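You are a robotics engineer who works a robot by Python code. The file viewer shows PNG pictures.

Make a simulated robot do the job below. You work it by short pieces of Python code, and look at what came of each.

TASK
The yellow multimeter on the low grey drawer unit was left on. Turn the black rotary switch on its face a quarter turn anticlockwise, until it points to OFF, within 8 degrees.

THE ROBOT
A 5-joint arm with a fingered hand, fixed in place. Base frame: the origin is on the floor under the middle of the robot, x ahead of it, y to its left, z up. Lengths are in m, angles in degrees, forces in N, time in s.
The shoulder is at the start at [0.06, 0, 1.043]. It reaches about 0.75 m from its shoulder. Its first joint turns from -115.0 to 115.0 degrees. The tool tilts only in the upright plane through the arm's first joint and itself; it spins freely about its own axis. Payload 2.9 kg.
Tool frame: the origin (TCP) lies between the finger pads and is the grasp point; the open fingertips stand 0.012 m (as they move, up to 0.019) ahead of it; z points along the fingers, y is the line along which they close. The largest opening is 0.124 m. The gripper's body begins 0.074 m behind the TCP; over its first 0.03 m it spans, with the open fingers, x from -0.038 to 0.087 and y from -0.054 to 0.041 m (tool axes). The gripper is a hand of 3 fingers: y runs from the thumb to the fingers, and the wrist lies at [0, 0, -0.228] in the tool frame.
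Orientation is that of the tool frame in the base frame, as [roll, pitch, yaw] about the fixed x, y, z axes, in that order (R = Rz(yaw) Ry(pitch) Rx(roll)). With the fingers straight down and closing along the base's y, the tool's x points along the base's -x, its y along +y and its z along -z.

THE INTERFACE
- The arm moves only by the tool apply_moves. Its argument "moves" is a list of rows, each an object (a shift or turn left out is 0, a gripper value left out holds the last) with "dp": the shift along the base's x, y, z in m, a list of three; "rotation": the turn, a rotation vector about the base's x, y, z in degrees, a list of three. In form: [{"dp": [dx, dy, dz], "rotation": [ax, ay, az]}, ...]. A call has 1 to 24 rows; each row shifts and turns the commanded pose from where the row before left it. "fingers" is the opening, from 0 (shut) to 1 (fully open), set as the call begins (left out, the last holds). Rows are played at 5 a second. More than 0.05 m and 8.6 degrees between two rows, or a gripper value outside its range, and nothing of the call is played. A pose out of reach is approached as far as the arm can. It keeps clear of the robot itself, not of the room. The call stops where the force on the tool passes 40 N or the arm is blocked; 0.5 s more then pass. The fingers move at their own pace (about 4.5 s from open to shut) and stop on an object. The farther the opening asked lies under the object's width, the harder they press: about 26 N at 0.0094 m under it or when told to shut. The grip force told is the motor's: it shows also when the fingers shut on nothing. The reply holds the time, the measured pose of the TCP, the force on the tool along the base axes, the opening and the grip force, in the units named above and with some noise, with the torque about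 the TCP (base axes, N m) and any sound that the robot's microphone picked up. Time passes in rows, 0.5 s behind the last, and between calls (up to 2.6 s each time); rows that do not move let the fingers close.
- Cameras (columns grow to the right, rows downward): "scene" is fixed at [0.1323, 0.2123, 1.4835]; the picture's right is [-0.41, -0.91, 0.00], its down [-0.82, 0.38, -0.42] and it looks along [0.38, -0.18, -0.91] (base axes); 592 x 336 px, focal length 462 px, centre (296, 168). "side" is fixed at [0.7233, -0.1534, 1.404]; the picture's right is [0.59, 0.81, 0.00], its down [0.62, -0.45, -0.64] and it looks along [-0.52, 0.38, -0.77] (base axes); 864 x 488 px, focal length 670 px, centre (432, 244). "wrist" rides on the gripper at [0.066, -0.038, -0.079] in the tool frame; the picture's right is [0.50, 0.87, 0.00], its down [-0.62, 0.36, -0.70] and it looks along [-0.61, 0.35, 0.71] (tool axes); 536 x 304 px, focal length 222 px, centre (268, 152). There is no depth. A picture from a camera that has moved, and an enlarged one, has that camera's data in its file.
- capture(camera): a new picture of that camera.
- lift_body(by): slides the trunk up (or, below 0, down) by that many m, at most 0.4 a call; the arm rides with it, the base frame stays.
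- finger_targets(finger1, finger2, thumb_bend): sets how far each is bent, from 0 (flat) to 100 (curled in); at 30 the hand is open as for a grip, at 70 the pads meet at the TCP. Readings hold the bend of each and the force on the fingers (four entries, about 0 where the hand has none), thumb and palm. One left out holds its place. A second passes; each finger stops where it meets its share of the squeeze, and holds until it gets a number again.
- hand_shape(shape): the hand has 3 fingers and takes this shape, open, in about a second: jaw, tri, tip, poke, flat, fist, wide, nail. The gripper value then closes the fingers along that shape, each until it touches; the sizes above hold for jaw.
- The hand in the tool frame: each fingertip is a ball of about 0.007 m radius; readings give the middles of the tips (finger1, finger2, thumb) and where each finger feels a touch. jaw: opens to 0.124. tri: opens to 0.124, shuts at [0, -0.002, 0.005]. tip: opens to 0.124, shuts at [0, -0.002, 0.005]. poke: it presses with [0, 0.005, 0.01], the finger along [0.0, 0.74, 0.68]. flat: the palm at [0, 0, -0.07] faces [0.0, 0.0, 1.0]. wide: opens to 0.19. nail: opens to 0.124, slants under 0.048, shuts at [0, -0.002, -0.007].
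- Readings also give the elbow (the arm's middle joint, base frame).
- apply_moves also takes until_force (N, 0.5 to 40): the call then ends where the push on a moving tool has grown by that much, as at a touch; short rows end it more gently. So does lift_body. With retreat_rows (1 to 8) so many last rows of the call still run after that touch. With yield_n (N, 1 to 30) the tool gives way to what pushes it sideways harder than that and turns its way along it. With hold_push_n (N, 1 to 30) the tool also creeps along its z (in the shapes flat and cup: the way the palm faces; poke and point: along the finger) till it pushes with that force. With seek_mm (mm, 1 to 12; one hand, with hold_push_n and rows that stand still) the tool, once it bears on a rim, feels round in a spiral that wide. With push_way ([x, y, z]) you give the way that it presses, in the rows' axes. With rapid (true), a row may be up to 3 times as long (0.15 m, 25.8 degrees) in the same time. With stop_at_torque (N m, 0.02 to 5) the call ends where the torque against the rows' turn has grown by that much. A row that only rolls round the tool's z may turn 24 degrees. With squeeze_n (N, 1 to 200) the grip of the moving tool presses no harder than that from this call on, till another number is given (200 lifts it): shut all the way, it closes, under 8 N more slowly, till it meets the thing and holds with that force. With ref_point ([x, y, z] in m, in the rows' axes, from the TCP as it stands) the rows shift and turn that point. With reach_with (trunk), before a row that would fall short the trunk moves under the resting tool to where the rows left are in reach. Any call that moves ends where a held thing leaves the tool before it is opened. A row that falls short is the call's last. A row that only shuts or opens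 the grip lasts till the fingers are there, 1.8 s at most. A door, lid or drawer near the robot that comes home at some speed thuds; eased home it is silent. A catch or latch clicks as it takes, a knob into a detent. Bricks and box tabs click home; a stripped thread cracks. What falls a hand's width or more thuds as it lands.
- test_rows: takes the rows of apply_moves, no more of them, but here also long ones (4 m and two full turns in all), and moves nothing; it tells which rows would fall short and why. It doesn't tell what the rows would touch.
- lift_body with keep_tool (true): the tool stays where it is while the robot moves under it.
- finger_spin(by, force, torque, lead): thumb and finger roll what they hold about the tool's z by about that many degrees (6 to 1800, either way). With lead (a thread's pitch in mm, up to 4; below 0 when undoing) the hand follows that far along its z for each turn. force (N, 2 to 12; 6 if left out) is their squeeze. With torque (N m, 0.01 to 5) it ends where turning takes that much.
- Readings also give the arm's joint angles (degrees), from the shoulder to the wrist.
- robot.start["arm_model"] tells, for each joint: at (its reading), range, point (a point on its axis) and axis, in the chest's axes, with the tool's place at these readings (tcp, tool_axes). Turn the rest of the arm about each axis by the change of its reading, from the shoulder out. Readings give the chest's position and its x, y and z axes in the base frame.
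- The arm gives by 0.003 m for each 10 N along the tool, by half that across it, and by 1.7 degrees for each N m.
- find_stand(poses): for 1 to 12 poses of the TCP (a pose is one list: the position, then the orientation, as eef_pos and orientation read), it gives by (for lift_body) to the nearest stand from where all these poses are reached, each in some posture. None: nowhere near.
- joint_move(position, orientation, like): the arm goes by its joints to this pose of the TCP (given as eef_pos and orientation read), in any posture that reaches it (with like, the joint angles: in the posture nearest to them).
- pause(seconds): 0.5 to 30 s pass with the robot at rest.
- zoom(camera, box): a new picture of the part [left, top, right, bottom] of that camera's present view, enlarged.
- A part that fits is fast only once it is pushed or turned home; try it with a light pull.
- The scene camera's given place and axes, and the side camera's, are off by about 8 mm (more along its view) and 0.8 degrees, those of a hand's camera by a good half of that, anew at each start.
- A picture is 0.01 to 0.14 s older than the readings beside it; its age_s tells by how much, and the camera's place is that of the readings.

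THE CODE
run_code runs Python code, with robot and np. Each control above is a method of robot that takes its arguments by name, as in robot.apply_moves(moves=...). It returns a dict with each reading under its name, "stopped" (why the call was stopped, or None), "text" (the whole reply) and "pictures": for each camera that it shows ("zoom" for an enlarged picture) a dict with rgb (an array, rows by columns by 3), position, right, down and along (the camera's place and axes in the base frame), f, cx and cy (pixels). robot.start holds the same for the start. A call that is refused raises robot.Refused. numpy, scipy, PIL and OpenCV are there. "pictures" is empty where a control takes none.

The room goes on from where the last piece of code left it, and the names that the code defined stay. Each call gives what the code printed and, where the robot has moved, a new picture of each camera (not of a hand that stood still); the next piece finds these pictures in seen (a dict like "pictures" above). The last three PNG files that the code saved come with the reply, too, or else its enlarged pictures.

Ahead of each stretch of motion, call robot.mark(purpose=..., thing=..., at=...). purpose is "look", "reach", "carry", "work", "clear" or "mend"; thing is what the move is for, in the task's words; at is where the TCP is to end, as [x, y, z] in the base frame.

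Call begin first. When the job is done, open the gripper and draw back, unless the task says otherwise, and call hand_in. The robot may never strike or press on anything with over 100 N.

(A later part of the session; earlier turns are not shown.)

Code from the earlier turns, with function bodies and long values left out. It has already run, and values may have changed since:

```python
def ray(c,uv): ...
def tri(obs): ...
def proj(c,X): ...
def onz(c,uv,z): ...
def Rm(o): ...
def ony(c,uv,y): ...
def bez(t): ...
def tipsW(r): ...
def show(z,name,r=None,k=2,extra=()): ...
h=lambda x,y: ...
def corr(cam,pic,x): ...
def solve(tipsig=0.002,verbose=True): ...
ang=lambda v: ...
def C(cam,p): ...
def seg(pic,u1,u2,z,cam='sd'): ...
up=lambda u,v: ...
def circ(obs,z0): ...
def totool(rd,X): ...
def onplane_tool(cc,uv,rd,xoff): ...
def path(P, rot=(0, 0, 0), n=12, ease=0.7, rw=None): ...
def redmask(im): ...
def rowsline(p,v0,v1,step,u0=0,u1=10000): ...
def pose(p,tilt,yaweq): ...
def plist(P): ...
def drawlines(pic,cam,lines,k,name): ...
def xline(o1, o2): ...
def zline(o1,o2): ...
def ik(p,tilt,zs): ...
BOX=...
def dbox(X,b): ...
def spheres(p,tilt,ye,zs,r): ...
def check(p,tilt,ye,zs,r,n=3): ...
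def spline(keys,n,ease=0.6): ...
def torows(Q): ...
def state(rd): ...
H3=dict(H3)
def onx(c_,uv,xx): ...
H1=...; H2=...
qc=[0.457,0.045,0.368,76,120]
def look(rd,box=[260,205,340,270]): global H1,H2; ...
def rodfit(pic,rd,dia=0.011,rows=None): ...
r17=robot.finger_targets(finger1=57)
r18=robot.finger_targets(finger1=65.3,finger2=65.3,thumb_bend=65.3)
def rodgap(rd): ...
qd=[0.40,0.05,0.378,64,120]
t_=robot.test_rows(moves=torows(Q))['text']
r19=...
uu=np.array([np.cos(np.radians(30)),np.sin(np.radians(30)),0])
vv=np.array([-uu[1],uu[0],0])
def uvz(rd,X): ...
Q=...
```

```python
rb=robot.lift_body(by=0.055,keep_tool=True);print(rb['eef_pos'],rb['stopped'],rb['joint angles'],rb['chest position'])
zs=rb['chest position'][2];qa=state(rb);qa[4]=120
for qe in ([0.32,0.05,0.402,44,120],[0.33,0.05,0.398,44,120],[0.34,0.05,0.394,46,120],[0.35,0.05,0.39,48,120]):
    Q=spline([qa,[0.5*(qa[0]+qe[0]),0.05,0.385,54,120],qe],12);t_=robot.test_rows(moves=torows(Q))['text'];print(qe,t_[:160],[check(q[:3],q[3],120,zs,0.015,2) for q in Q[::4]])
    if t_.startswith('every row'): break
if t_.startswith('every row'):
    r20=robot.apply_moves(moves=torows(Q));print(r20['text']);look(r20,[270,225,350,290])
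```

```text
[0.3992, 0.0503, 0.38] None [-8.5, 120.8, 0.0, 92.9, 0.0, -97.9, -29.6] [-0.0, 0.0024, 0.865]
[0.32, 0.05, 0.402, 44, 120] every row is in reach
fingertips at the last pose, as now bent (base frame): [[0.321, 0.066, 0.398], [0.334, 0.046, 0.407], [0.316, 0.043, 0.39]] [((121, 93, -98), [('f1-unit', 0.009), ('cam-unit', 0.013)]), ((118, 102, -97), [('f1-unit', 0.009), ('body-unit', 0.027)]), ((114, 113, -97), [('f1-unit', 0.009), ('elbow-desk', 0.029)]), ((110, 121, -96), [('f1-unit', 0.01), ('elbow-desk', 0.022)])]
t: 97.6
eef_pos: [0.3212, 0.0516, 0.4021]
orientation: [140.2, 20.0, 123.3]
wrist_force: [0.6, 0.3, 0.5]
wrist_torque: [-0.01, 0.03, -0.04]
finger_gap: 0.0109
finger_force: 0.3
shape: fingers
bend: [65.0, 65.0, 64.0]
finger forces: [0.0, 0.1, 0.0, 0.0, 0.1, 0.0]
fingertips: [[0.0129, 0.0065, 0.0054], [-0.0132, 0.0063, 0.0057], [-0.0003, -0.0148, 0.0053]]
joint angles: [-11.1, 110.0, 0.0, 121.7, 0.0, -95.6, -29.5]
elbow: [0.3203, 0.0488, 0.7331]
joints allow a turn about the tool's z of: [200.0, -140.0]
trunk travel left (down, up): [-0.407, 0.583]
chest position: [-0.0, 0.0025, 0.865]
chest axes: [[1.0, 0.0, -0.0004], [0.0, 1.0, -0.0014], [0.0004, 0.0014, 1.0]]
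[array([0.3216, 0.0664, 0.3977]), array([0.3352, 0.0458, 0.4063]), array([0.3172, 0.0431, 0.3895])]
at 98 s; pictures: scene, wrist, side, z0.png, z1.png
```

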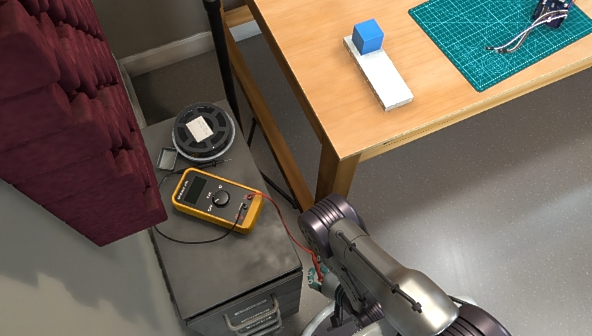

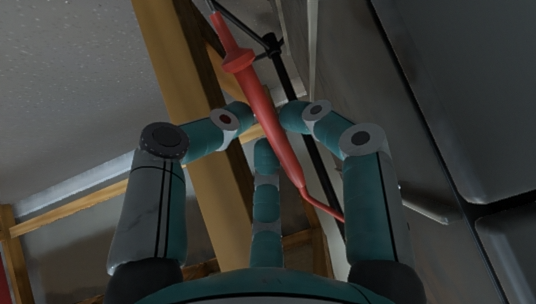

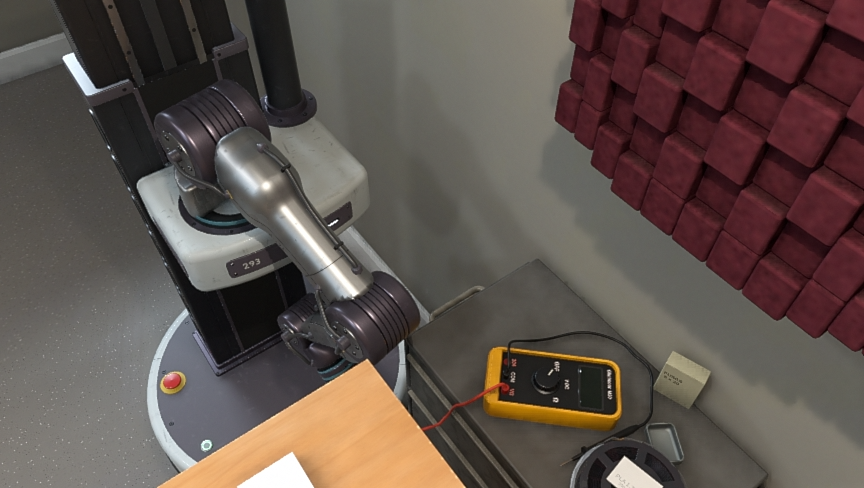

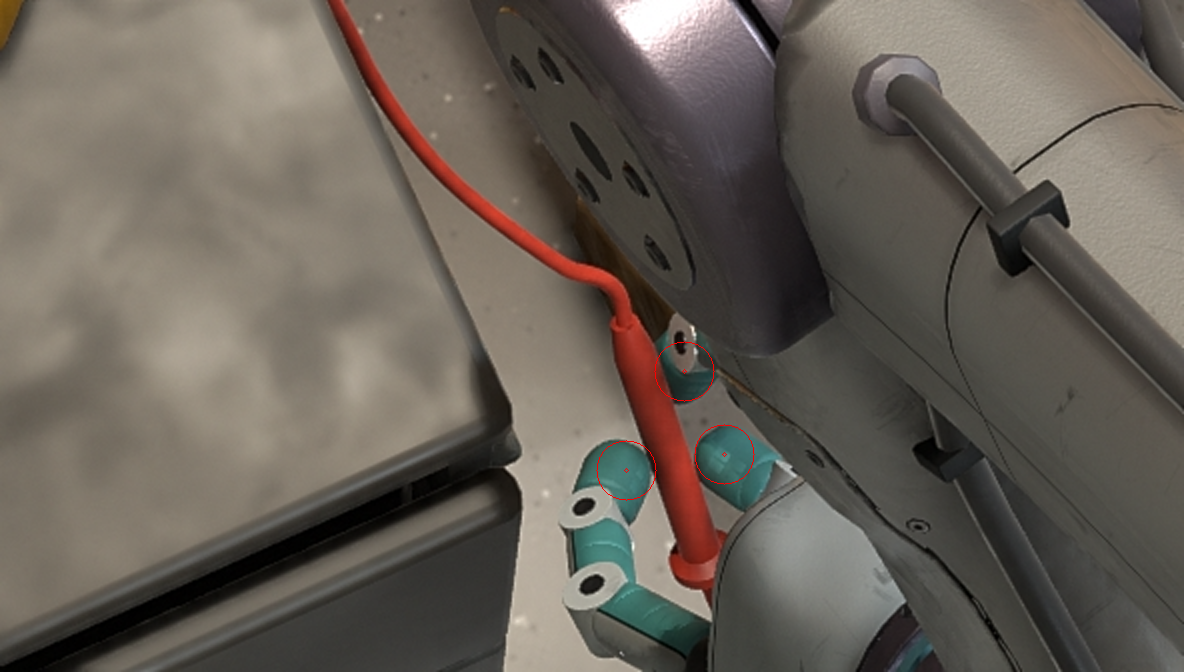

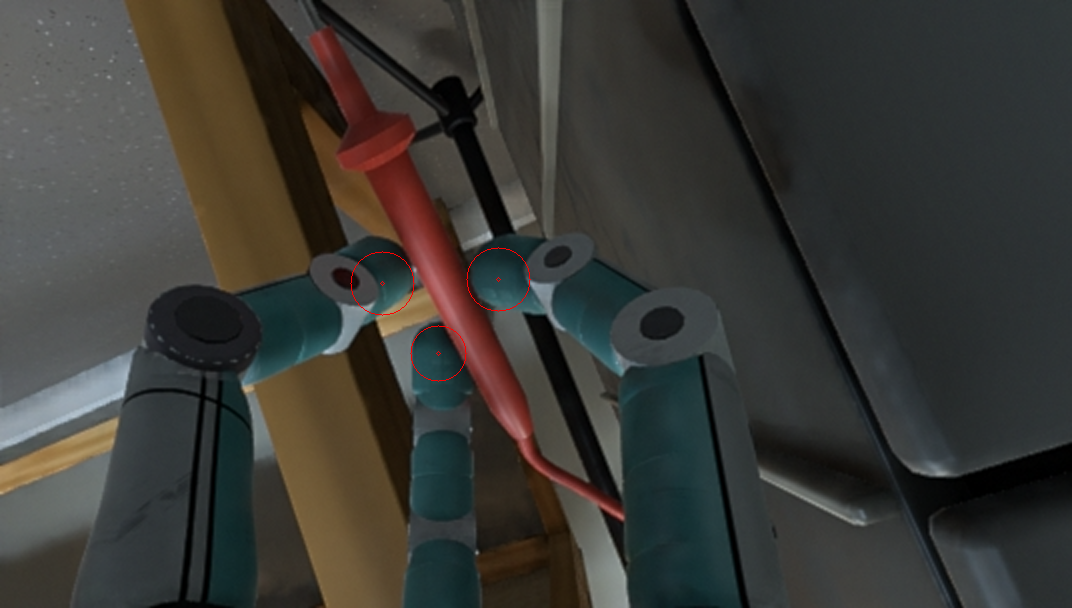

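```python
for o1,o2 in (((624,320),(523,437)),((701,562),(376,143))):
    X,e=tri([(C('sc',H1),h(*o1)),(C('wr',H2),h(*o2))]);print(X,e,uvz(r20,X))
robot.apply_moves(moves=[{}],squeeze_n=7)
r21=robot.finger_targets(finger1=72,finger2=72,thumb_bend=72);print(r21['text']);look(r21,[270,225,350,290])
```

```text
[0.3461 0.057  0.4331] [0.0003, 0.0003] [ 0.0009  0.0398 -0.0047]
[0.3005 0.0555 0.3692] [0.0004, 0.0004] [ 0.0075 -0.0369  0.0102]
t: 99.2
eef_pos: [0.321, 0.0515, 0.4021]
orientation: [140.0, 20.0, 123.3]
wrist_force: [0.4, 0.9, 0.3]
mean force: [-0.13, -0.08, -0.08]
wrist_torque: [-0.02, 0.01, 0.02]
finger_gap: 0.0039
finger_force: 2.7
shape: fingers
bend: [63.0, 70.0, 70.0]
finger forces: [1.9, 0.0, 0.1, 0.0, 3.6, 0.0]
fingertips: [[0.0135, 0.0081, 0.0077], [-0.0062, 0.0046, 0.0045], [0.0004, -0.0053, 0.0057]]
touch: [[0.011, 0.0047, 0.0046], -, [0.0012, -0.0015, 0.0042]]
joint angles: [-11.1, 110.1, 0.0, 121.7, 0.0, -95.7, -29.5]
elbow: [0.3192, 0.0506, 0.7325]
trunk travel left (down, up): [-0.407, 0.583]
chest position: [-0.0, 0.0025, 0.865]
chest axes: [[1.0, 0.0, -0.0004], [0.0, 1.0, -0.0013], [0.0004, 0.0013, 1.0]]
[array([0.3235, 0.068 , 0.3968]), array([0.3297, 0.05  , 0.4038]), array([0.3219, 0.0494, 0.3947])]
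at 99 s; pictures: scene, wrist, side, z0.png, z1.png
```

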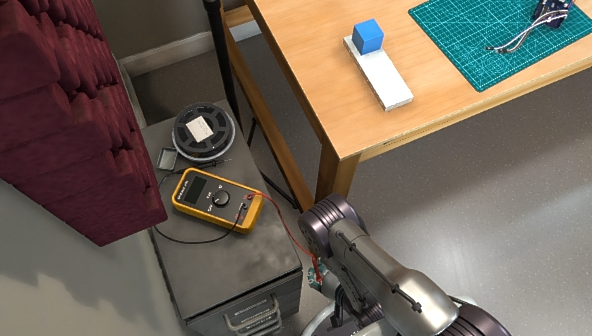

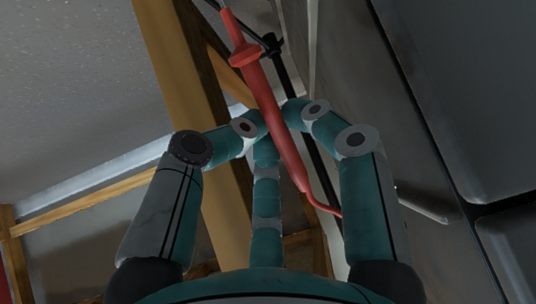

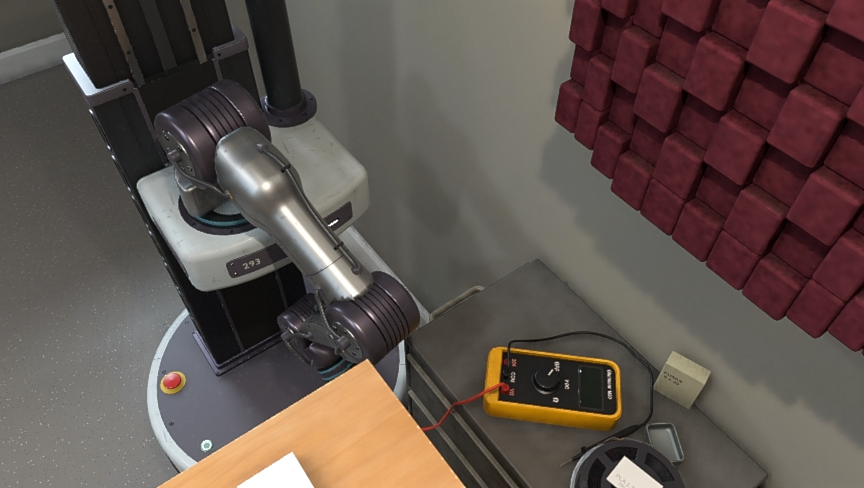

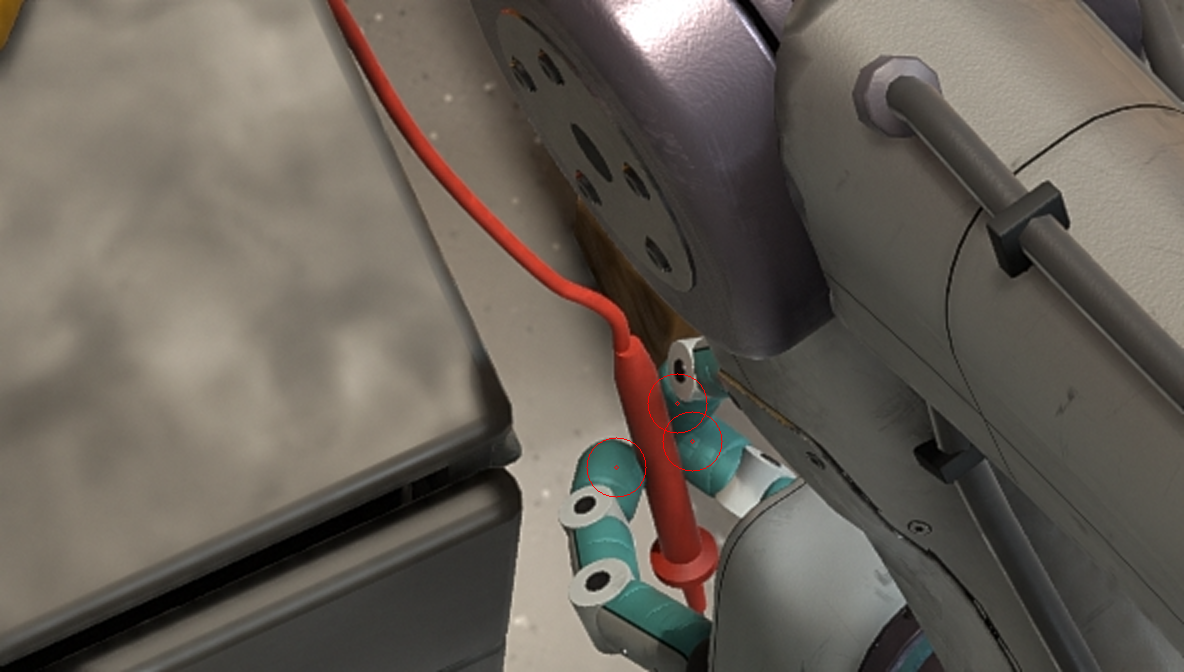

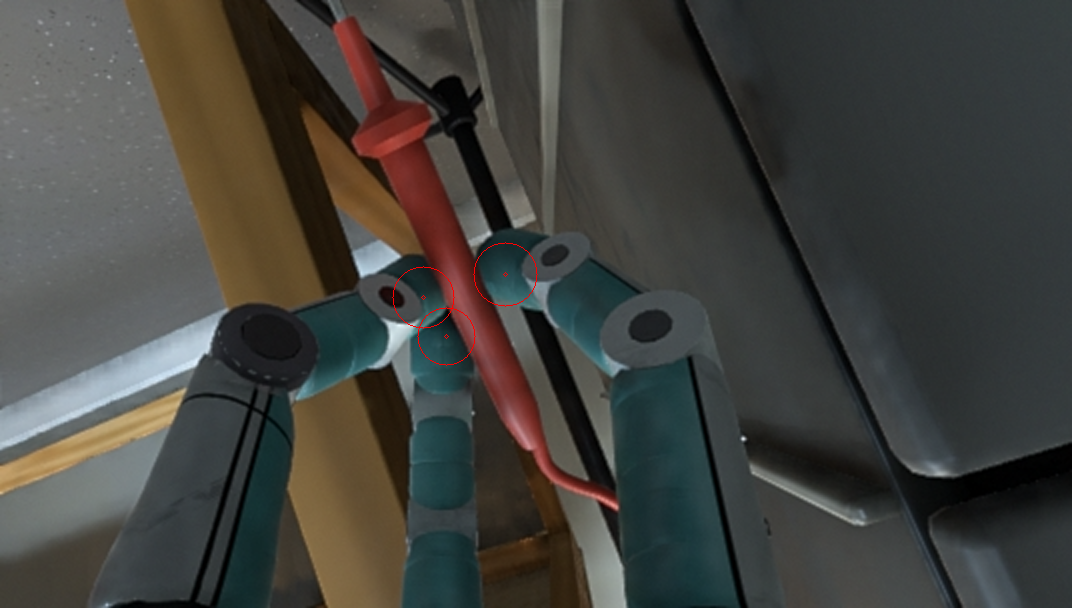

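```python
robot.mark(purpose='mend',thing='red test probe, back onto the drawer unit',at=[0.336,0.165,0.625])
r22=robot.lift_body(by=0.178);print(r22['text'])
zs=r22['chest position'][2];qa=state(r22)
qf=[0.336,0.165,0.655,0,4]
Q=spline([qa,[0.322,0.053,0.64,28,116],[0.324,0.068,0.675,8,88],[0.33,0.115,0.675,0,40],qf],24)
t_=robot.test_rows(moves=torows(Q))['text'];print(t_[:200],min((check(q[:3],q[3],q[4],zs,0.015,1)[1][0] for q in Q),key=lambda t:t[1]))
tipv=0.011*uu-0.078*vv+np.array([0,0,0.02])
print('tip clr',min(dbox(pose(q[:3],q[3],q[4])[0]+pose(q[:3],q[3],q[4])[1].apply(tipv),BOX['unit']) for q in Q),max(np.linalg.norm(r['rotation']) for r in torows(Q)))
```

```text
t: 99.9
eef_pos: [0.3209, 0.0512, 0.4021]
orientation: [140.0, 20.0, 123.3]
wrist_force: [0.2, 1.3, -0.8]
wrist_torque: [-0.01, 0.03, 0.0]
finger_gap: 0.0045
finger_force: 0.9
shape: fingers
bend: [63.0, 70.0, 71.0]
finger forces: [1.4, 0.1, 0.0, 0.0, 0.1, 0.1]
fingertips: [[0.0129, 0.0081, 0.0068], [-0.0068, 0.0022, 0.0042], [-0.0003, -0.0058, 0.0051]]
touch: [[0.0101, 0.0038, 0.0047], -, -]
joint angles: [-11.0, 110.1, 0.0, 121.7, 0.0, -95.7, -29.5]
elbow: [0.3192, 0.0506, 0.7325]
trunk travel left (down, up): [-0.405, 0.585]
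chest position: [-0.0, 0.0025, 0.865]
chest axes: [[1.0, 0.0, -0.0005], [0.0, 1.0, -0.0014], [0.0005, 0.0014, 1.0]]
stopped: the held thing left the tool; the commanded pose is now the measured one
would fall short: row 4, 5, 6, 7, 8, 9, 10, 11, 12, 13, 14, 15, 16, 17, 18, 19, 20, 21, 22, 23, 24 (row 4: the arm would meet the robot's body; short by 0.026 m and 1.0 degrees; another posture of the ('f1-unit', 0.007)
tip clr 0.027000000000000024 11.424740313717482
at 100 s; pictures: scene, wrist, side
```

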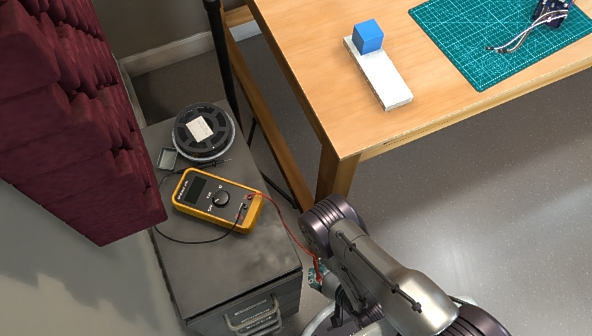

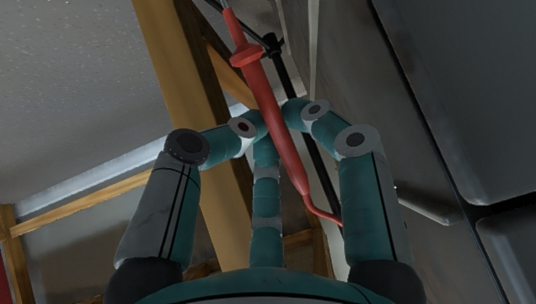

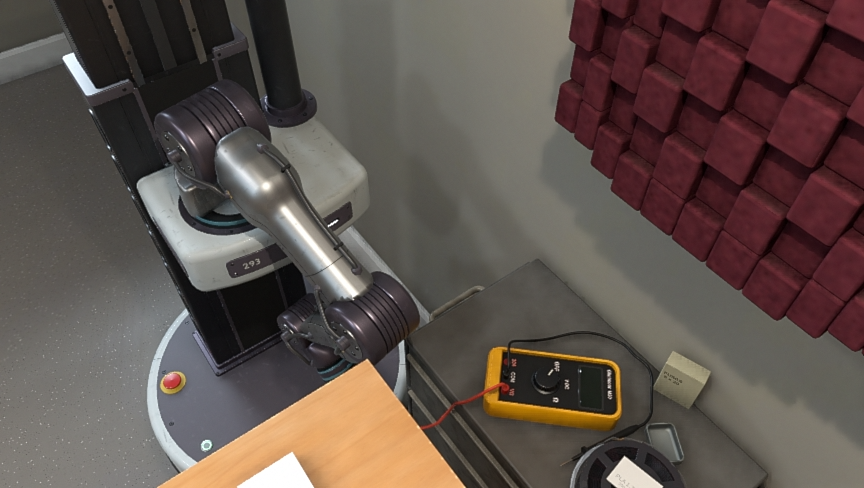

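```python
r23=robot.pause(seconds=0.5);print(r23['text']);look(r23,[270,225,350,290])
```

```text
t: 100.4
eef_pos: [0.3209, 0.0513, 0.4022]
orientation: [140.0, 20.0, 123.3]
wrist_force: [-0.6, -0.8, -0.4]
mean force: [0.06, -0.38, 0.14]
wrist_torque: [-0.03, -0.01, 0.0]
finger_gap: 0.0045
finger_force: 0.8
shape: fingers
bend: [63.0, 70.0, 71.0]
finger forces: [1.6, 0.0, 0.0, 0.0, 0.1, 0.0]
fingertips: [[0.0129, 0.0081, 0.0068], [-0.0068, 0.0022, 0.0042], [-0.0003, -0.0058, 0.0051]]
touch: [[0.0093, 0.0039, 0.0049], -, -]
joint angles: [-11.0, 110.1, 0.0, 121.7, 0.0, -95.7, -29.5]
elbow: [0.3192, 0.0506, 0.7325]
trunk travel left (down, up): [-0.405, 0.585]
chest position: [-0.0, 0.0025, 0.8652]
chest axes: [[1.0, 0.0, -0.0004], [0.0, 1.0, -0.0013], [0.0004, 0.0013, 1.0]]
[array([0.3231, 0.0672, 0.3978]), array([0.3284, 0.0479, 0.4028]), array([0.3215, 0.0482, 0.3951])]
at 100 s; pictures: scene, wrist, side, z0.png, z1.png
```

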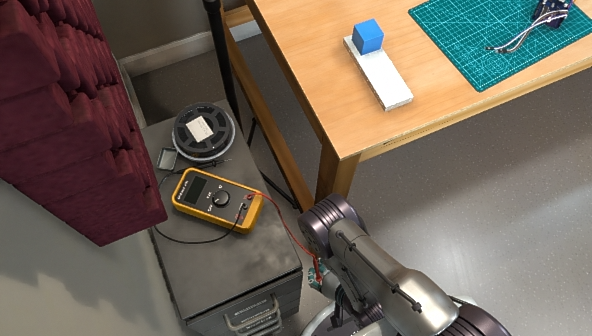

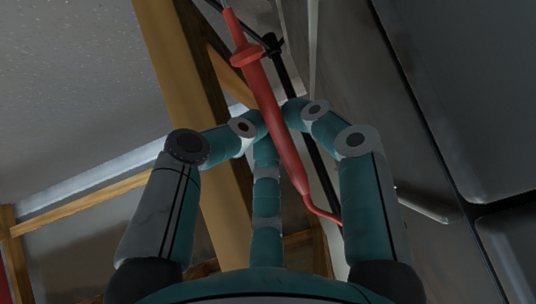

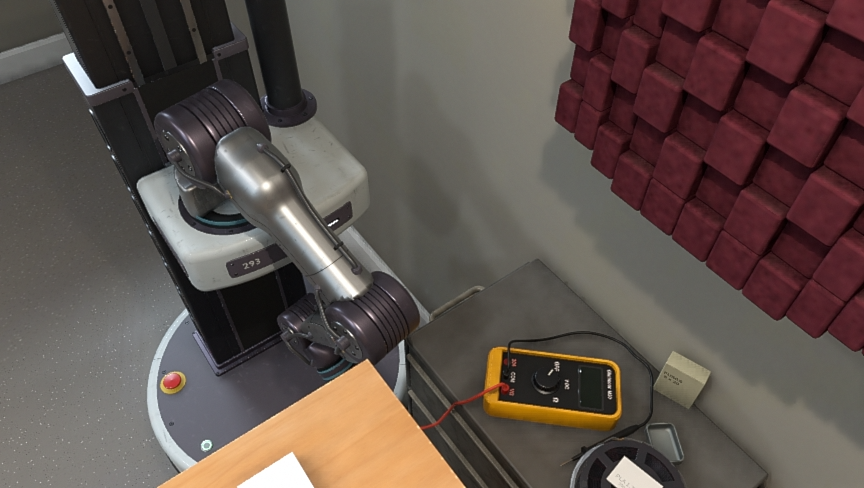

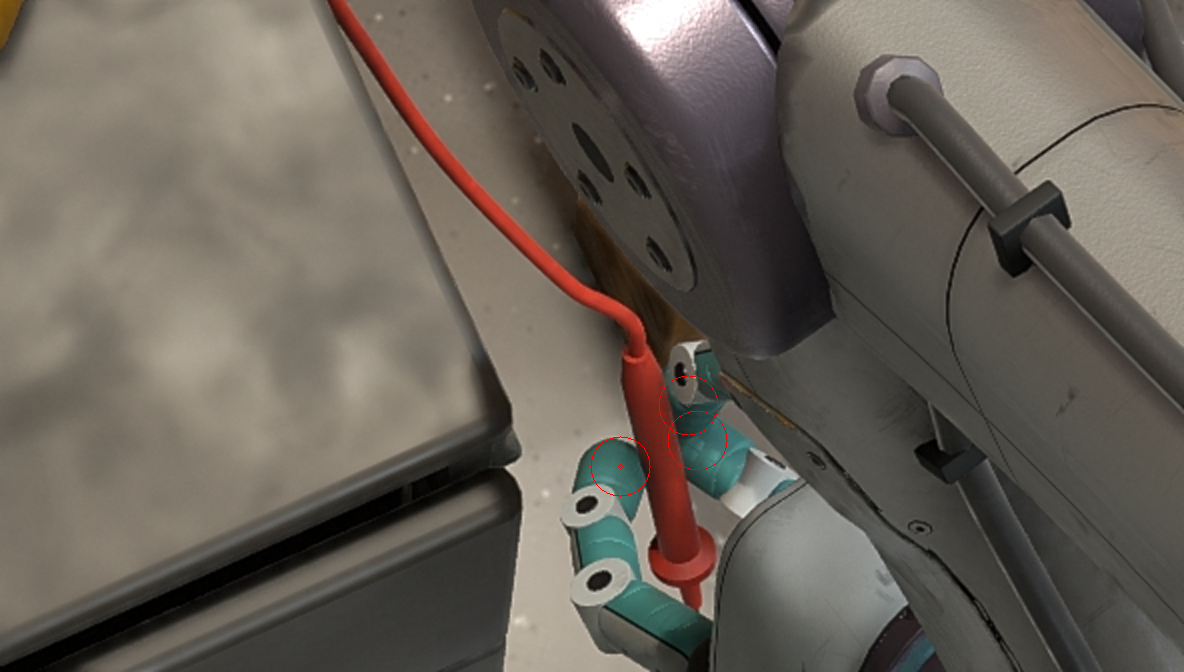

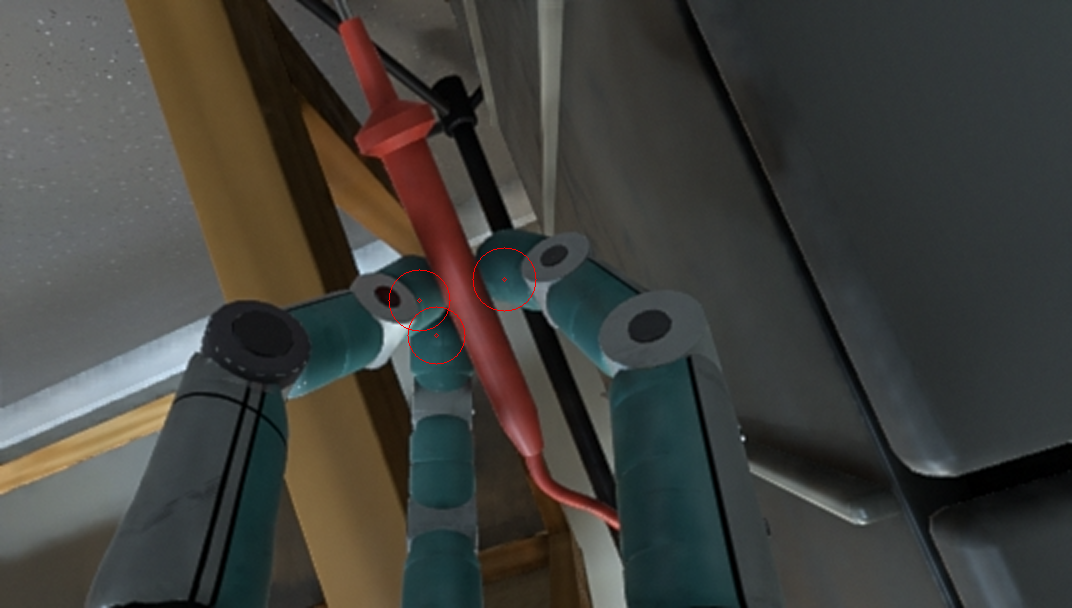

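```python
r24=robot.finger_targets(finger1=76);print(r24['text']);look(r24,[270,225,350,290])
```

```text
t: 101.6
eef_pos: [0.3209, 0.0513, 0.4022]
orientation: [140.0, 20.0, 123.3]
wrist_force: [-0.7, -0.7, -0.2]
mean force: [-0.05, -0.14, -0.26]
wrist_torque: [0.0, 0.0, 0.02]
finger_gap: 0.0027
finger_force: 4.8
shape: fingers
bend: [64.0, 70.0, 72.0]
finger forces: [3.0, 0.1, 0.0, 0.1, 5.9, 0.0]
fingertips: [[0.0129, 0.0075, 0.0069], [-0.0056, 0.0035, 0.0042], [0.0, -0.0042, 0.0041]]
touch: [[0.0103, 0.0041, 0.0056], -, [0.0004, -0.001, 0.0042]]
joint angles: [-11.0, 110.1, 0.0, 121.7, 0.0, -95.7, -29.5]
elbow: [0.3192, 0.0506, 0.7325]
trunk travel left (down, up): [-0.405, 0.585]
chest position: [-0.0, 0.0025, 0.8652]
chest axes: [[1.0, 0.0, -0.0004], [0.0, 1.0, -0.0013], [0.0004, 0.0013, 1.0]]
[array([0.3228, 0.0669, 0.3974]), array([0.3285, 0.0496, 0.4032]), array([0.3215, 0.0493, 0.3967])]
at 102 s; pictures: scene, wrist, side, z0.png, z1.png
```

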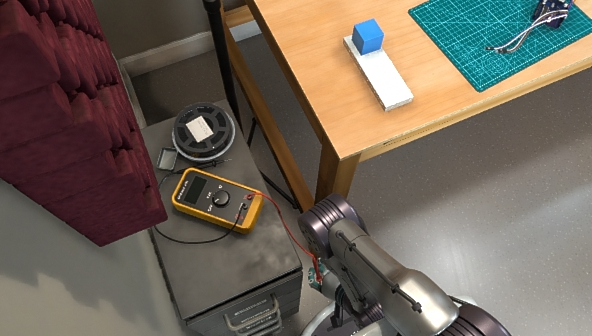

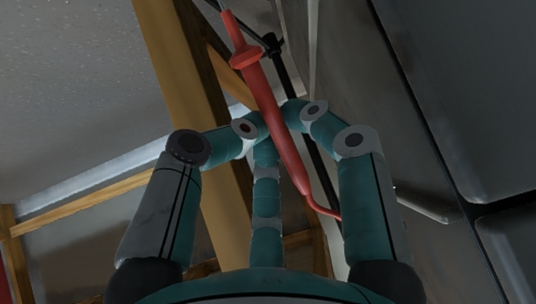

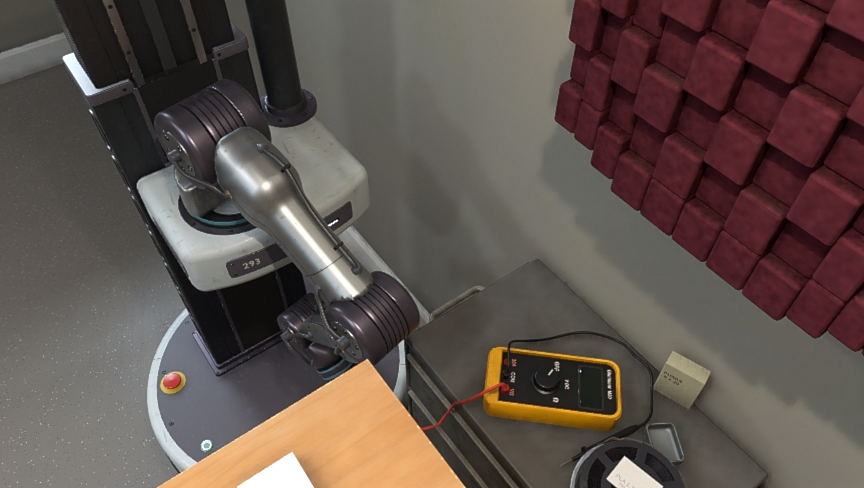

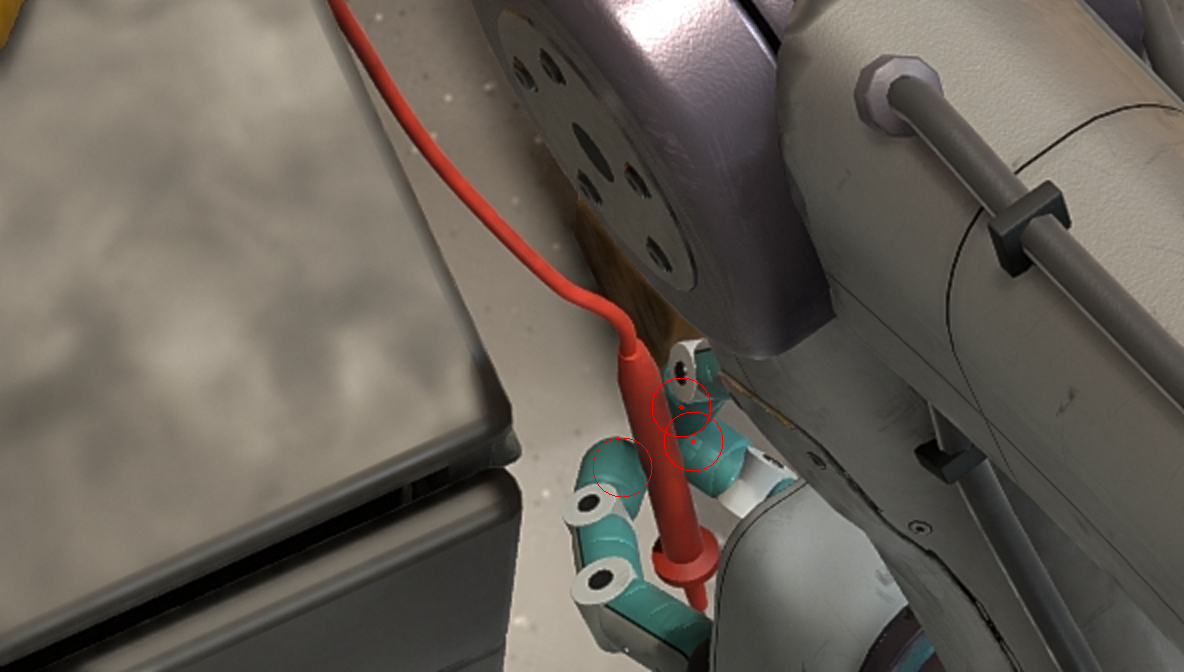

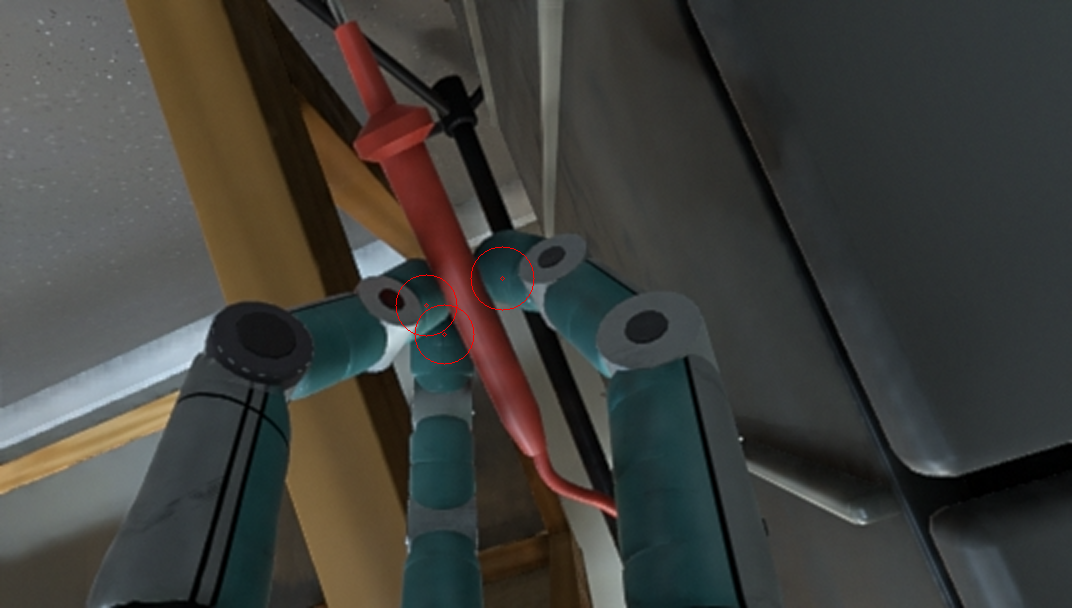

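```python
r25=robot.lift_body(by=0.178);print(r25['text']);look(r25,[280,210,370,280])
```

```text
t: 103.2
eef_pos: [0.3203, 0.0513, 0.4705]
orientation: [140.2, 20.1, 123.3]
wrist_force: [1.0, -0.6, -0.7]
wrist_torque: [-0.02, -0.03, 0.01]
finger_gap: 0.0001
finger_force: 0.0
shape: fingers
bend: [68.0, 70.0, 71.0]
finger forces: [0.0, 0.0, 0.1, 0.1, 0.0, 0.0]
fingertips: [[0.0088, 0.0055, 0.0048], [-0.0064, 0.0034, 0.0043], [0.001, -0.0046, 0.0043]]
joint angles: [-11.0, 109.1, 0.0, 123.5, 0.0, -96.5, -29.5]
elbow: [0.3209, 0.0483, 0.8003]
trunk travel left (down, up): [-0.468, 0.522]
chest position: [0.0014, 0.001, 0.9279]
chest axes: [[1.0, 0.0, -0.0006], [0.0, 1.0, -0.0015], [0.0006, 0.0015, 1.0]]
stopped: the held thing left the tool; the commanded pose is now the measured one
[array([0.3219, 0.0622, 0.4673]), array([0.3283, 0.0489, 0.4716]), array([0.3203, 0.0499, 0.4643])]
at 103 s; pictures: scene, wrist, side, z0.png, z1.png
```

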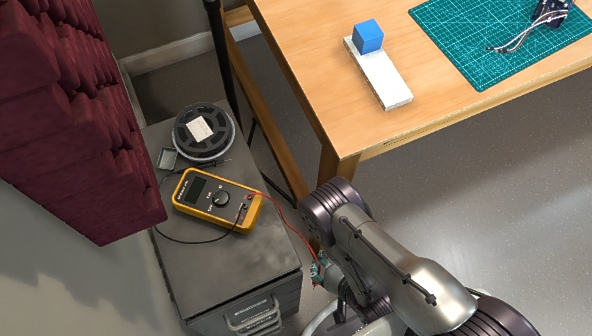

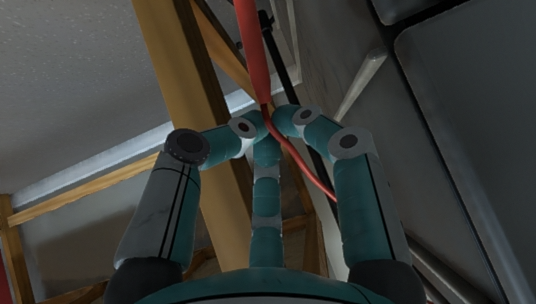

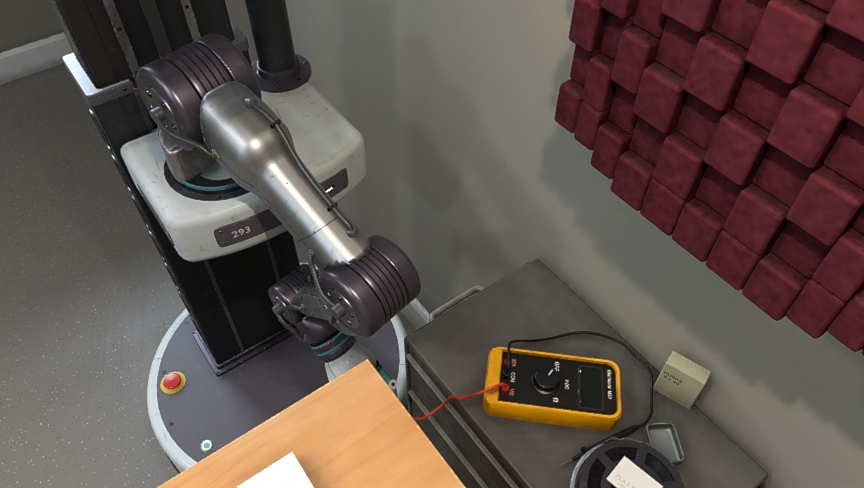

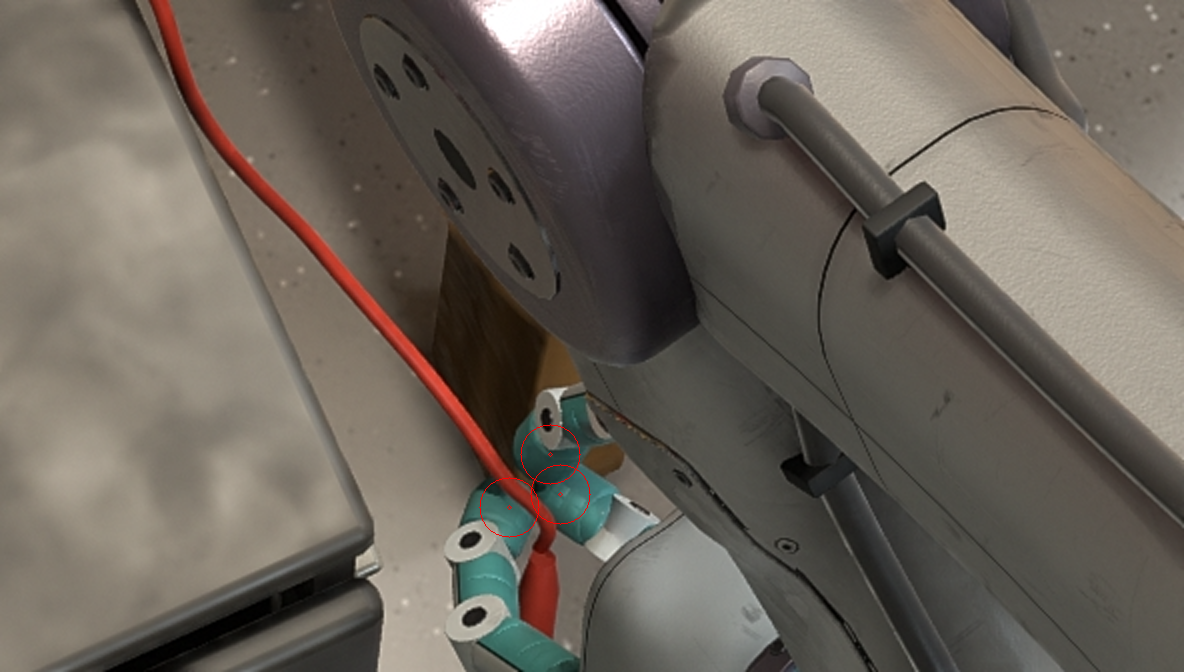

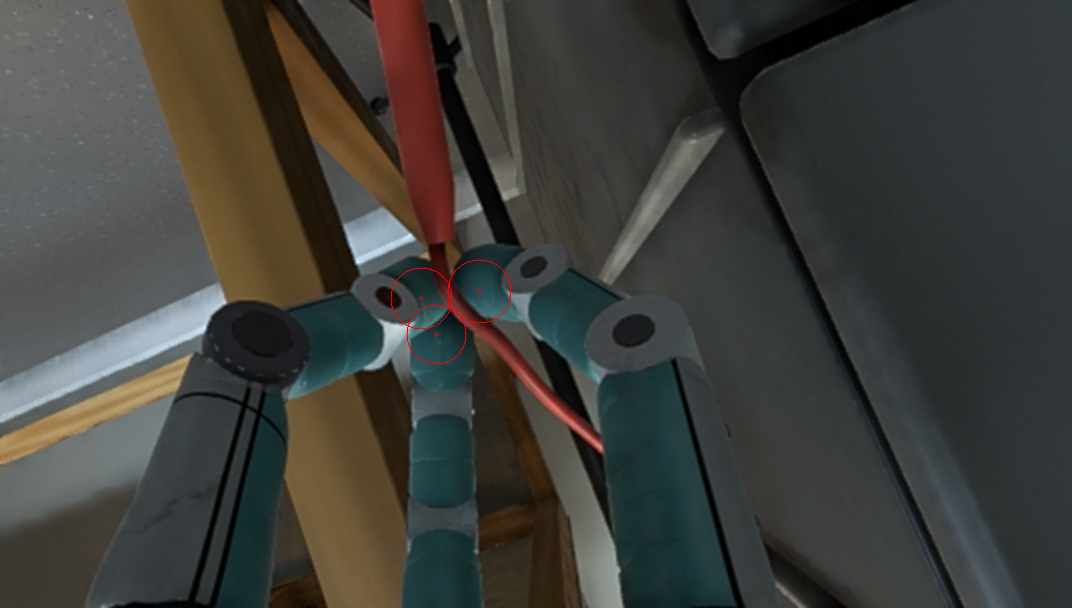

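```python
r26=robot.lift_body(by=0.05);print(r26['text']);look(r26,[280,210,370,280])
```

```text
t: 107.2
eef_pos: [0.3198, 0.0517, 0.5208]
orientation: [140.0, 20.0, 123.3]
wrist_force: [0.0, 0.0, -0.2]
wrist_torque: [-0.01, -0.01, -0.01]
finger_gap: 0.0001
finger_force: 0.0
shape: fingers
bend: [68.0, 70.0, 71.0]
finger forces: [0.0, 0.0, 0.0, 0.0, 0.0, 0.0]
fingertips: [[0.0088, 0.0055, 0.0048], [-0.0064, 0.0034, 0.0043], [0.001, -0.0046, 0.0043]]
joint angles: [-11.0, 109.1, 0.0, 123.6, 0.0, -96.6, -29.5]
elbow: [0.3225, 0.0488, 0.8489]
trunk travel left (down, up): [-0.518, 0.472]
chest position: [0.0007, 0.0014, 0.9758]
chest axes: [[1.0, 0.0, -0.0005], [0.0, 1.0, -0.0014], [0.0005, 0.0014, 1.0]]
[array([0.3214, 0.0626, 0.5177]), array([0.3278, 0.0493, 0.5219]), array([0.3198, 0.0503, 0.5146])]
at 107 s; pictures: scene, wrist, side, z0.png, z1.png
```

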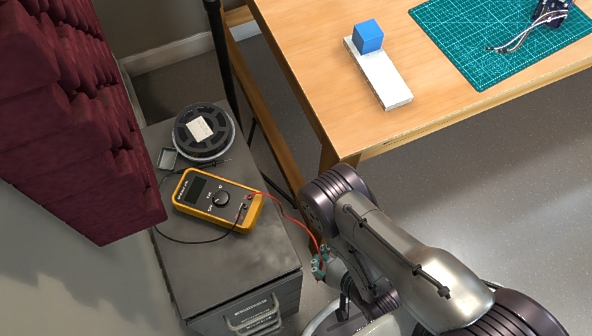

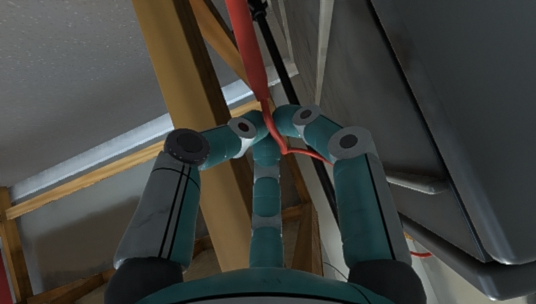

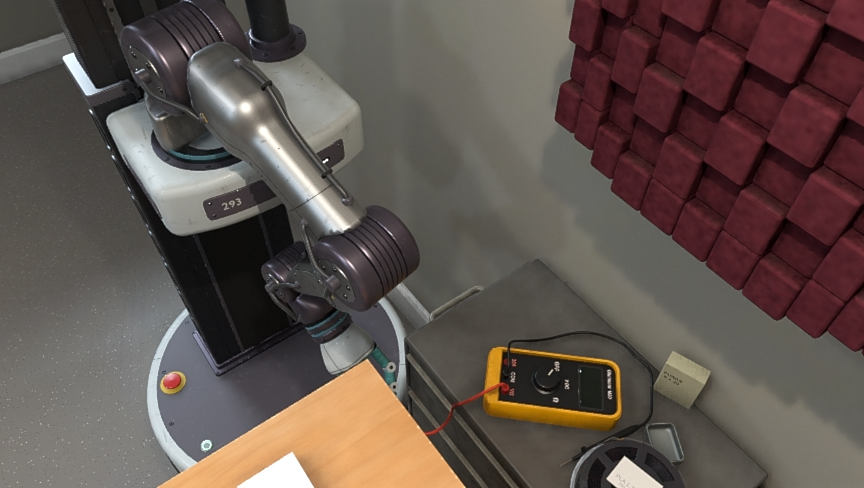

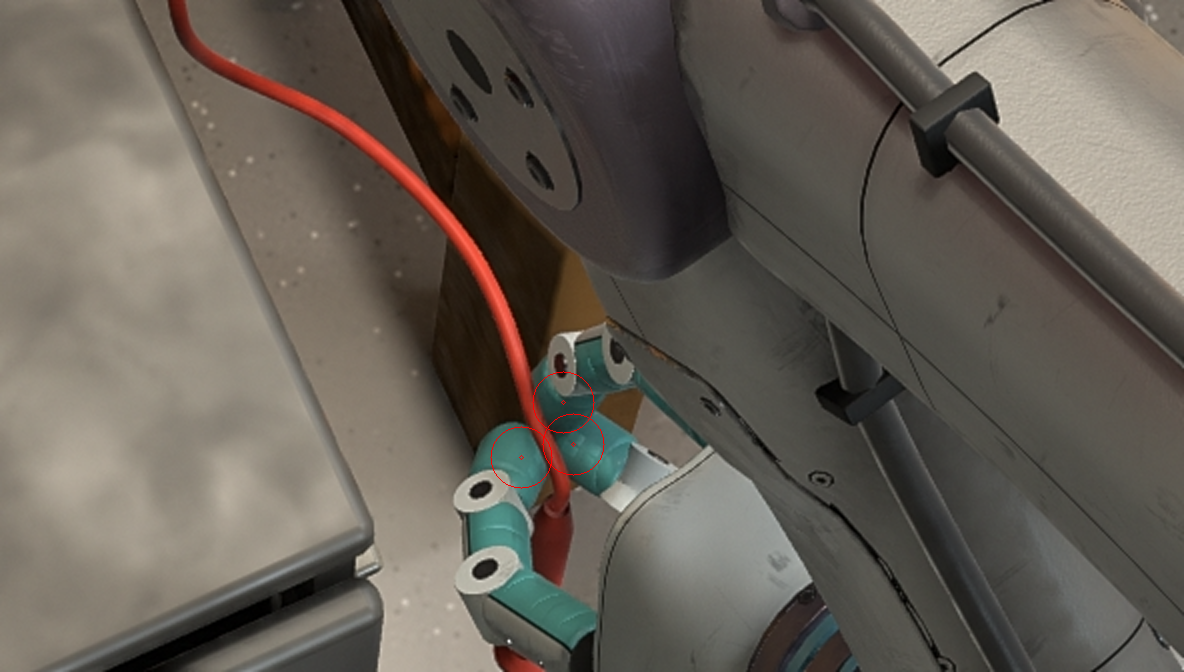

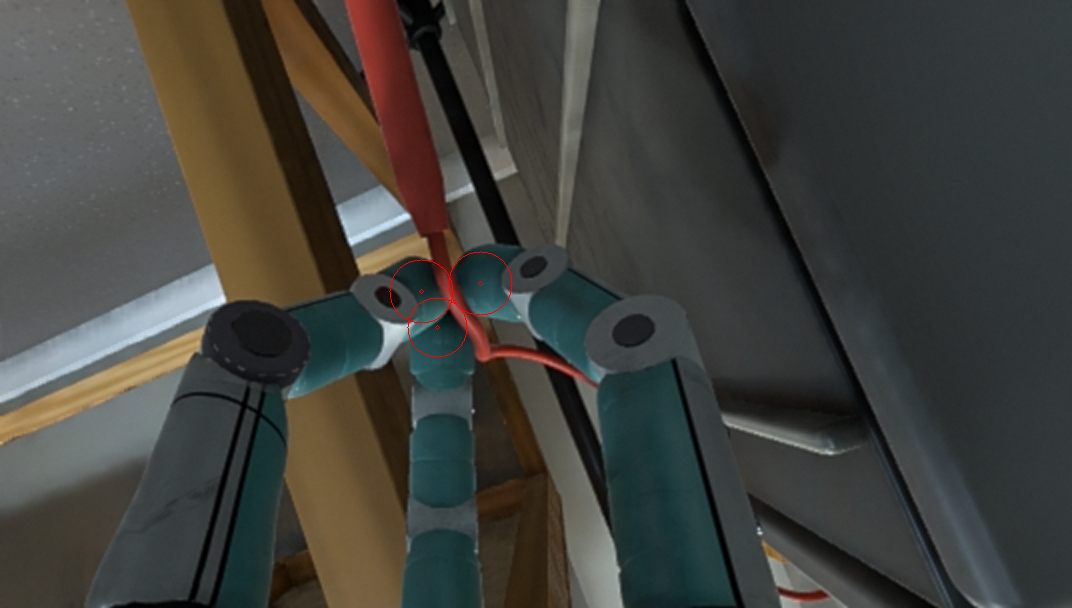

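```python
r27=robot.lift_body(by=0.135);print(r27['eef_pos'],r27['stopped'])
zs=r27['chest position'][2];qa=state(r27)
qg=[0.32,0.065,0.765,25,105]
Q=spline([qa,[0.32,0.055,0.72,33,116],qg],14,ease=0.8)
t_=robot.test_rows(moves=torows(Q))['text'];print(t_[:200],min((check(q[:3],q[3],q[4],zs,0.008,1)[1][0] for q in Q),key=lambda t:t[1]))
def look2(rd,sbox,cbox):
    global H1,H2,H3
    H1=robot.zoom(camera='scene',box=cbox)['pictures']['zoom']
    H3=robot.zoom(camera='side',box=sbox)['pictures']['zoom']
    H2=robot.zoom(camera='wrist',box=[150,0,480,260])['pictures']['zoom']
    show(H1,'z0.png',k=1.5);show(H2,'z1.png');show(H3,'z2.png',k=1)
if t_.startswith('every row') and not r27['stopped']:
    r28=robot.apply_moves(moves=torows(Q));print(r28['text']);look2(r28,[270,240,530,420],[250,170,410,290])
```

```text
[0.32, 0.0514, 0.6556] None
every row is in reach
fingertips at the last pose, as now bent (base frame): [[0.323, 0.076, 0.762], [0.328, 0.062, 0.764], [0.318, 0.063, 0.76]] ('f1-unit', 0.055)
t: 112.6
eef_pos: [0.3204, 0.066, 0.7652]
orientation: [156.2, 6.2, 117.6]
wrist_force: [0.9, -0.7, 0.6]
wrist_torque: [0.02, -0.02, -0.02]
finger_gap: 0.0001
finger_force: 0.1
shape: fingers
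bend: [68.0, 70.0, 71.0]
finger forces: [0.0, 0.0, 0.1, 0.0, 0.0, 0.0]
fingertips: [[0.0088, 0.0055, 0.0048], [-0.0064, 0.0034, 0.0043], [0.001, -0.0046, 0.0043]]
joint angles: [-14.0, 72.3, 0.0, 146.7, 0.0, -63.7, -14.9]
elbow: [0.3392, 0.0717, 1.1698]
joints allow a turn about the tool's z of: [180.0, -150.0]
trunk travel left (down, up): [-0.653, 0.337]
chest position: [0.0009, 0.0021, 1.1122]
chest axes: [[1.0, 0.0, -0.0006], [0.0, 1.0, -0.0015], [0.0006, 0.0015, 1.0]]
at 113 s; pictures: scene, wrist, side, z0.png, z1.png, z2.png
```

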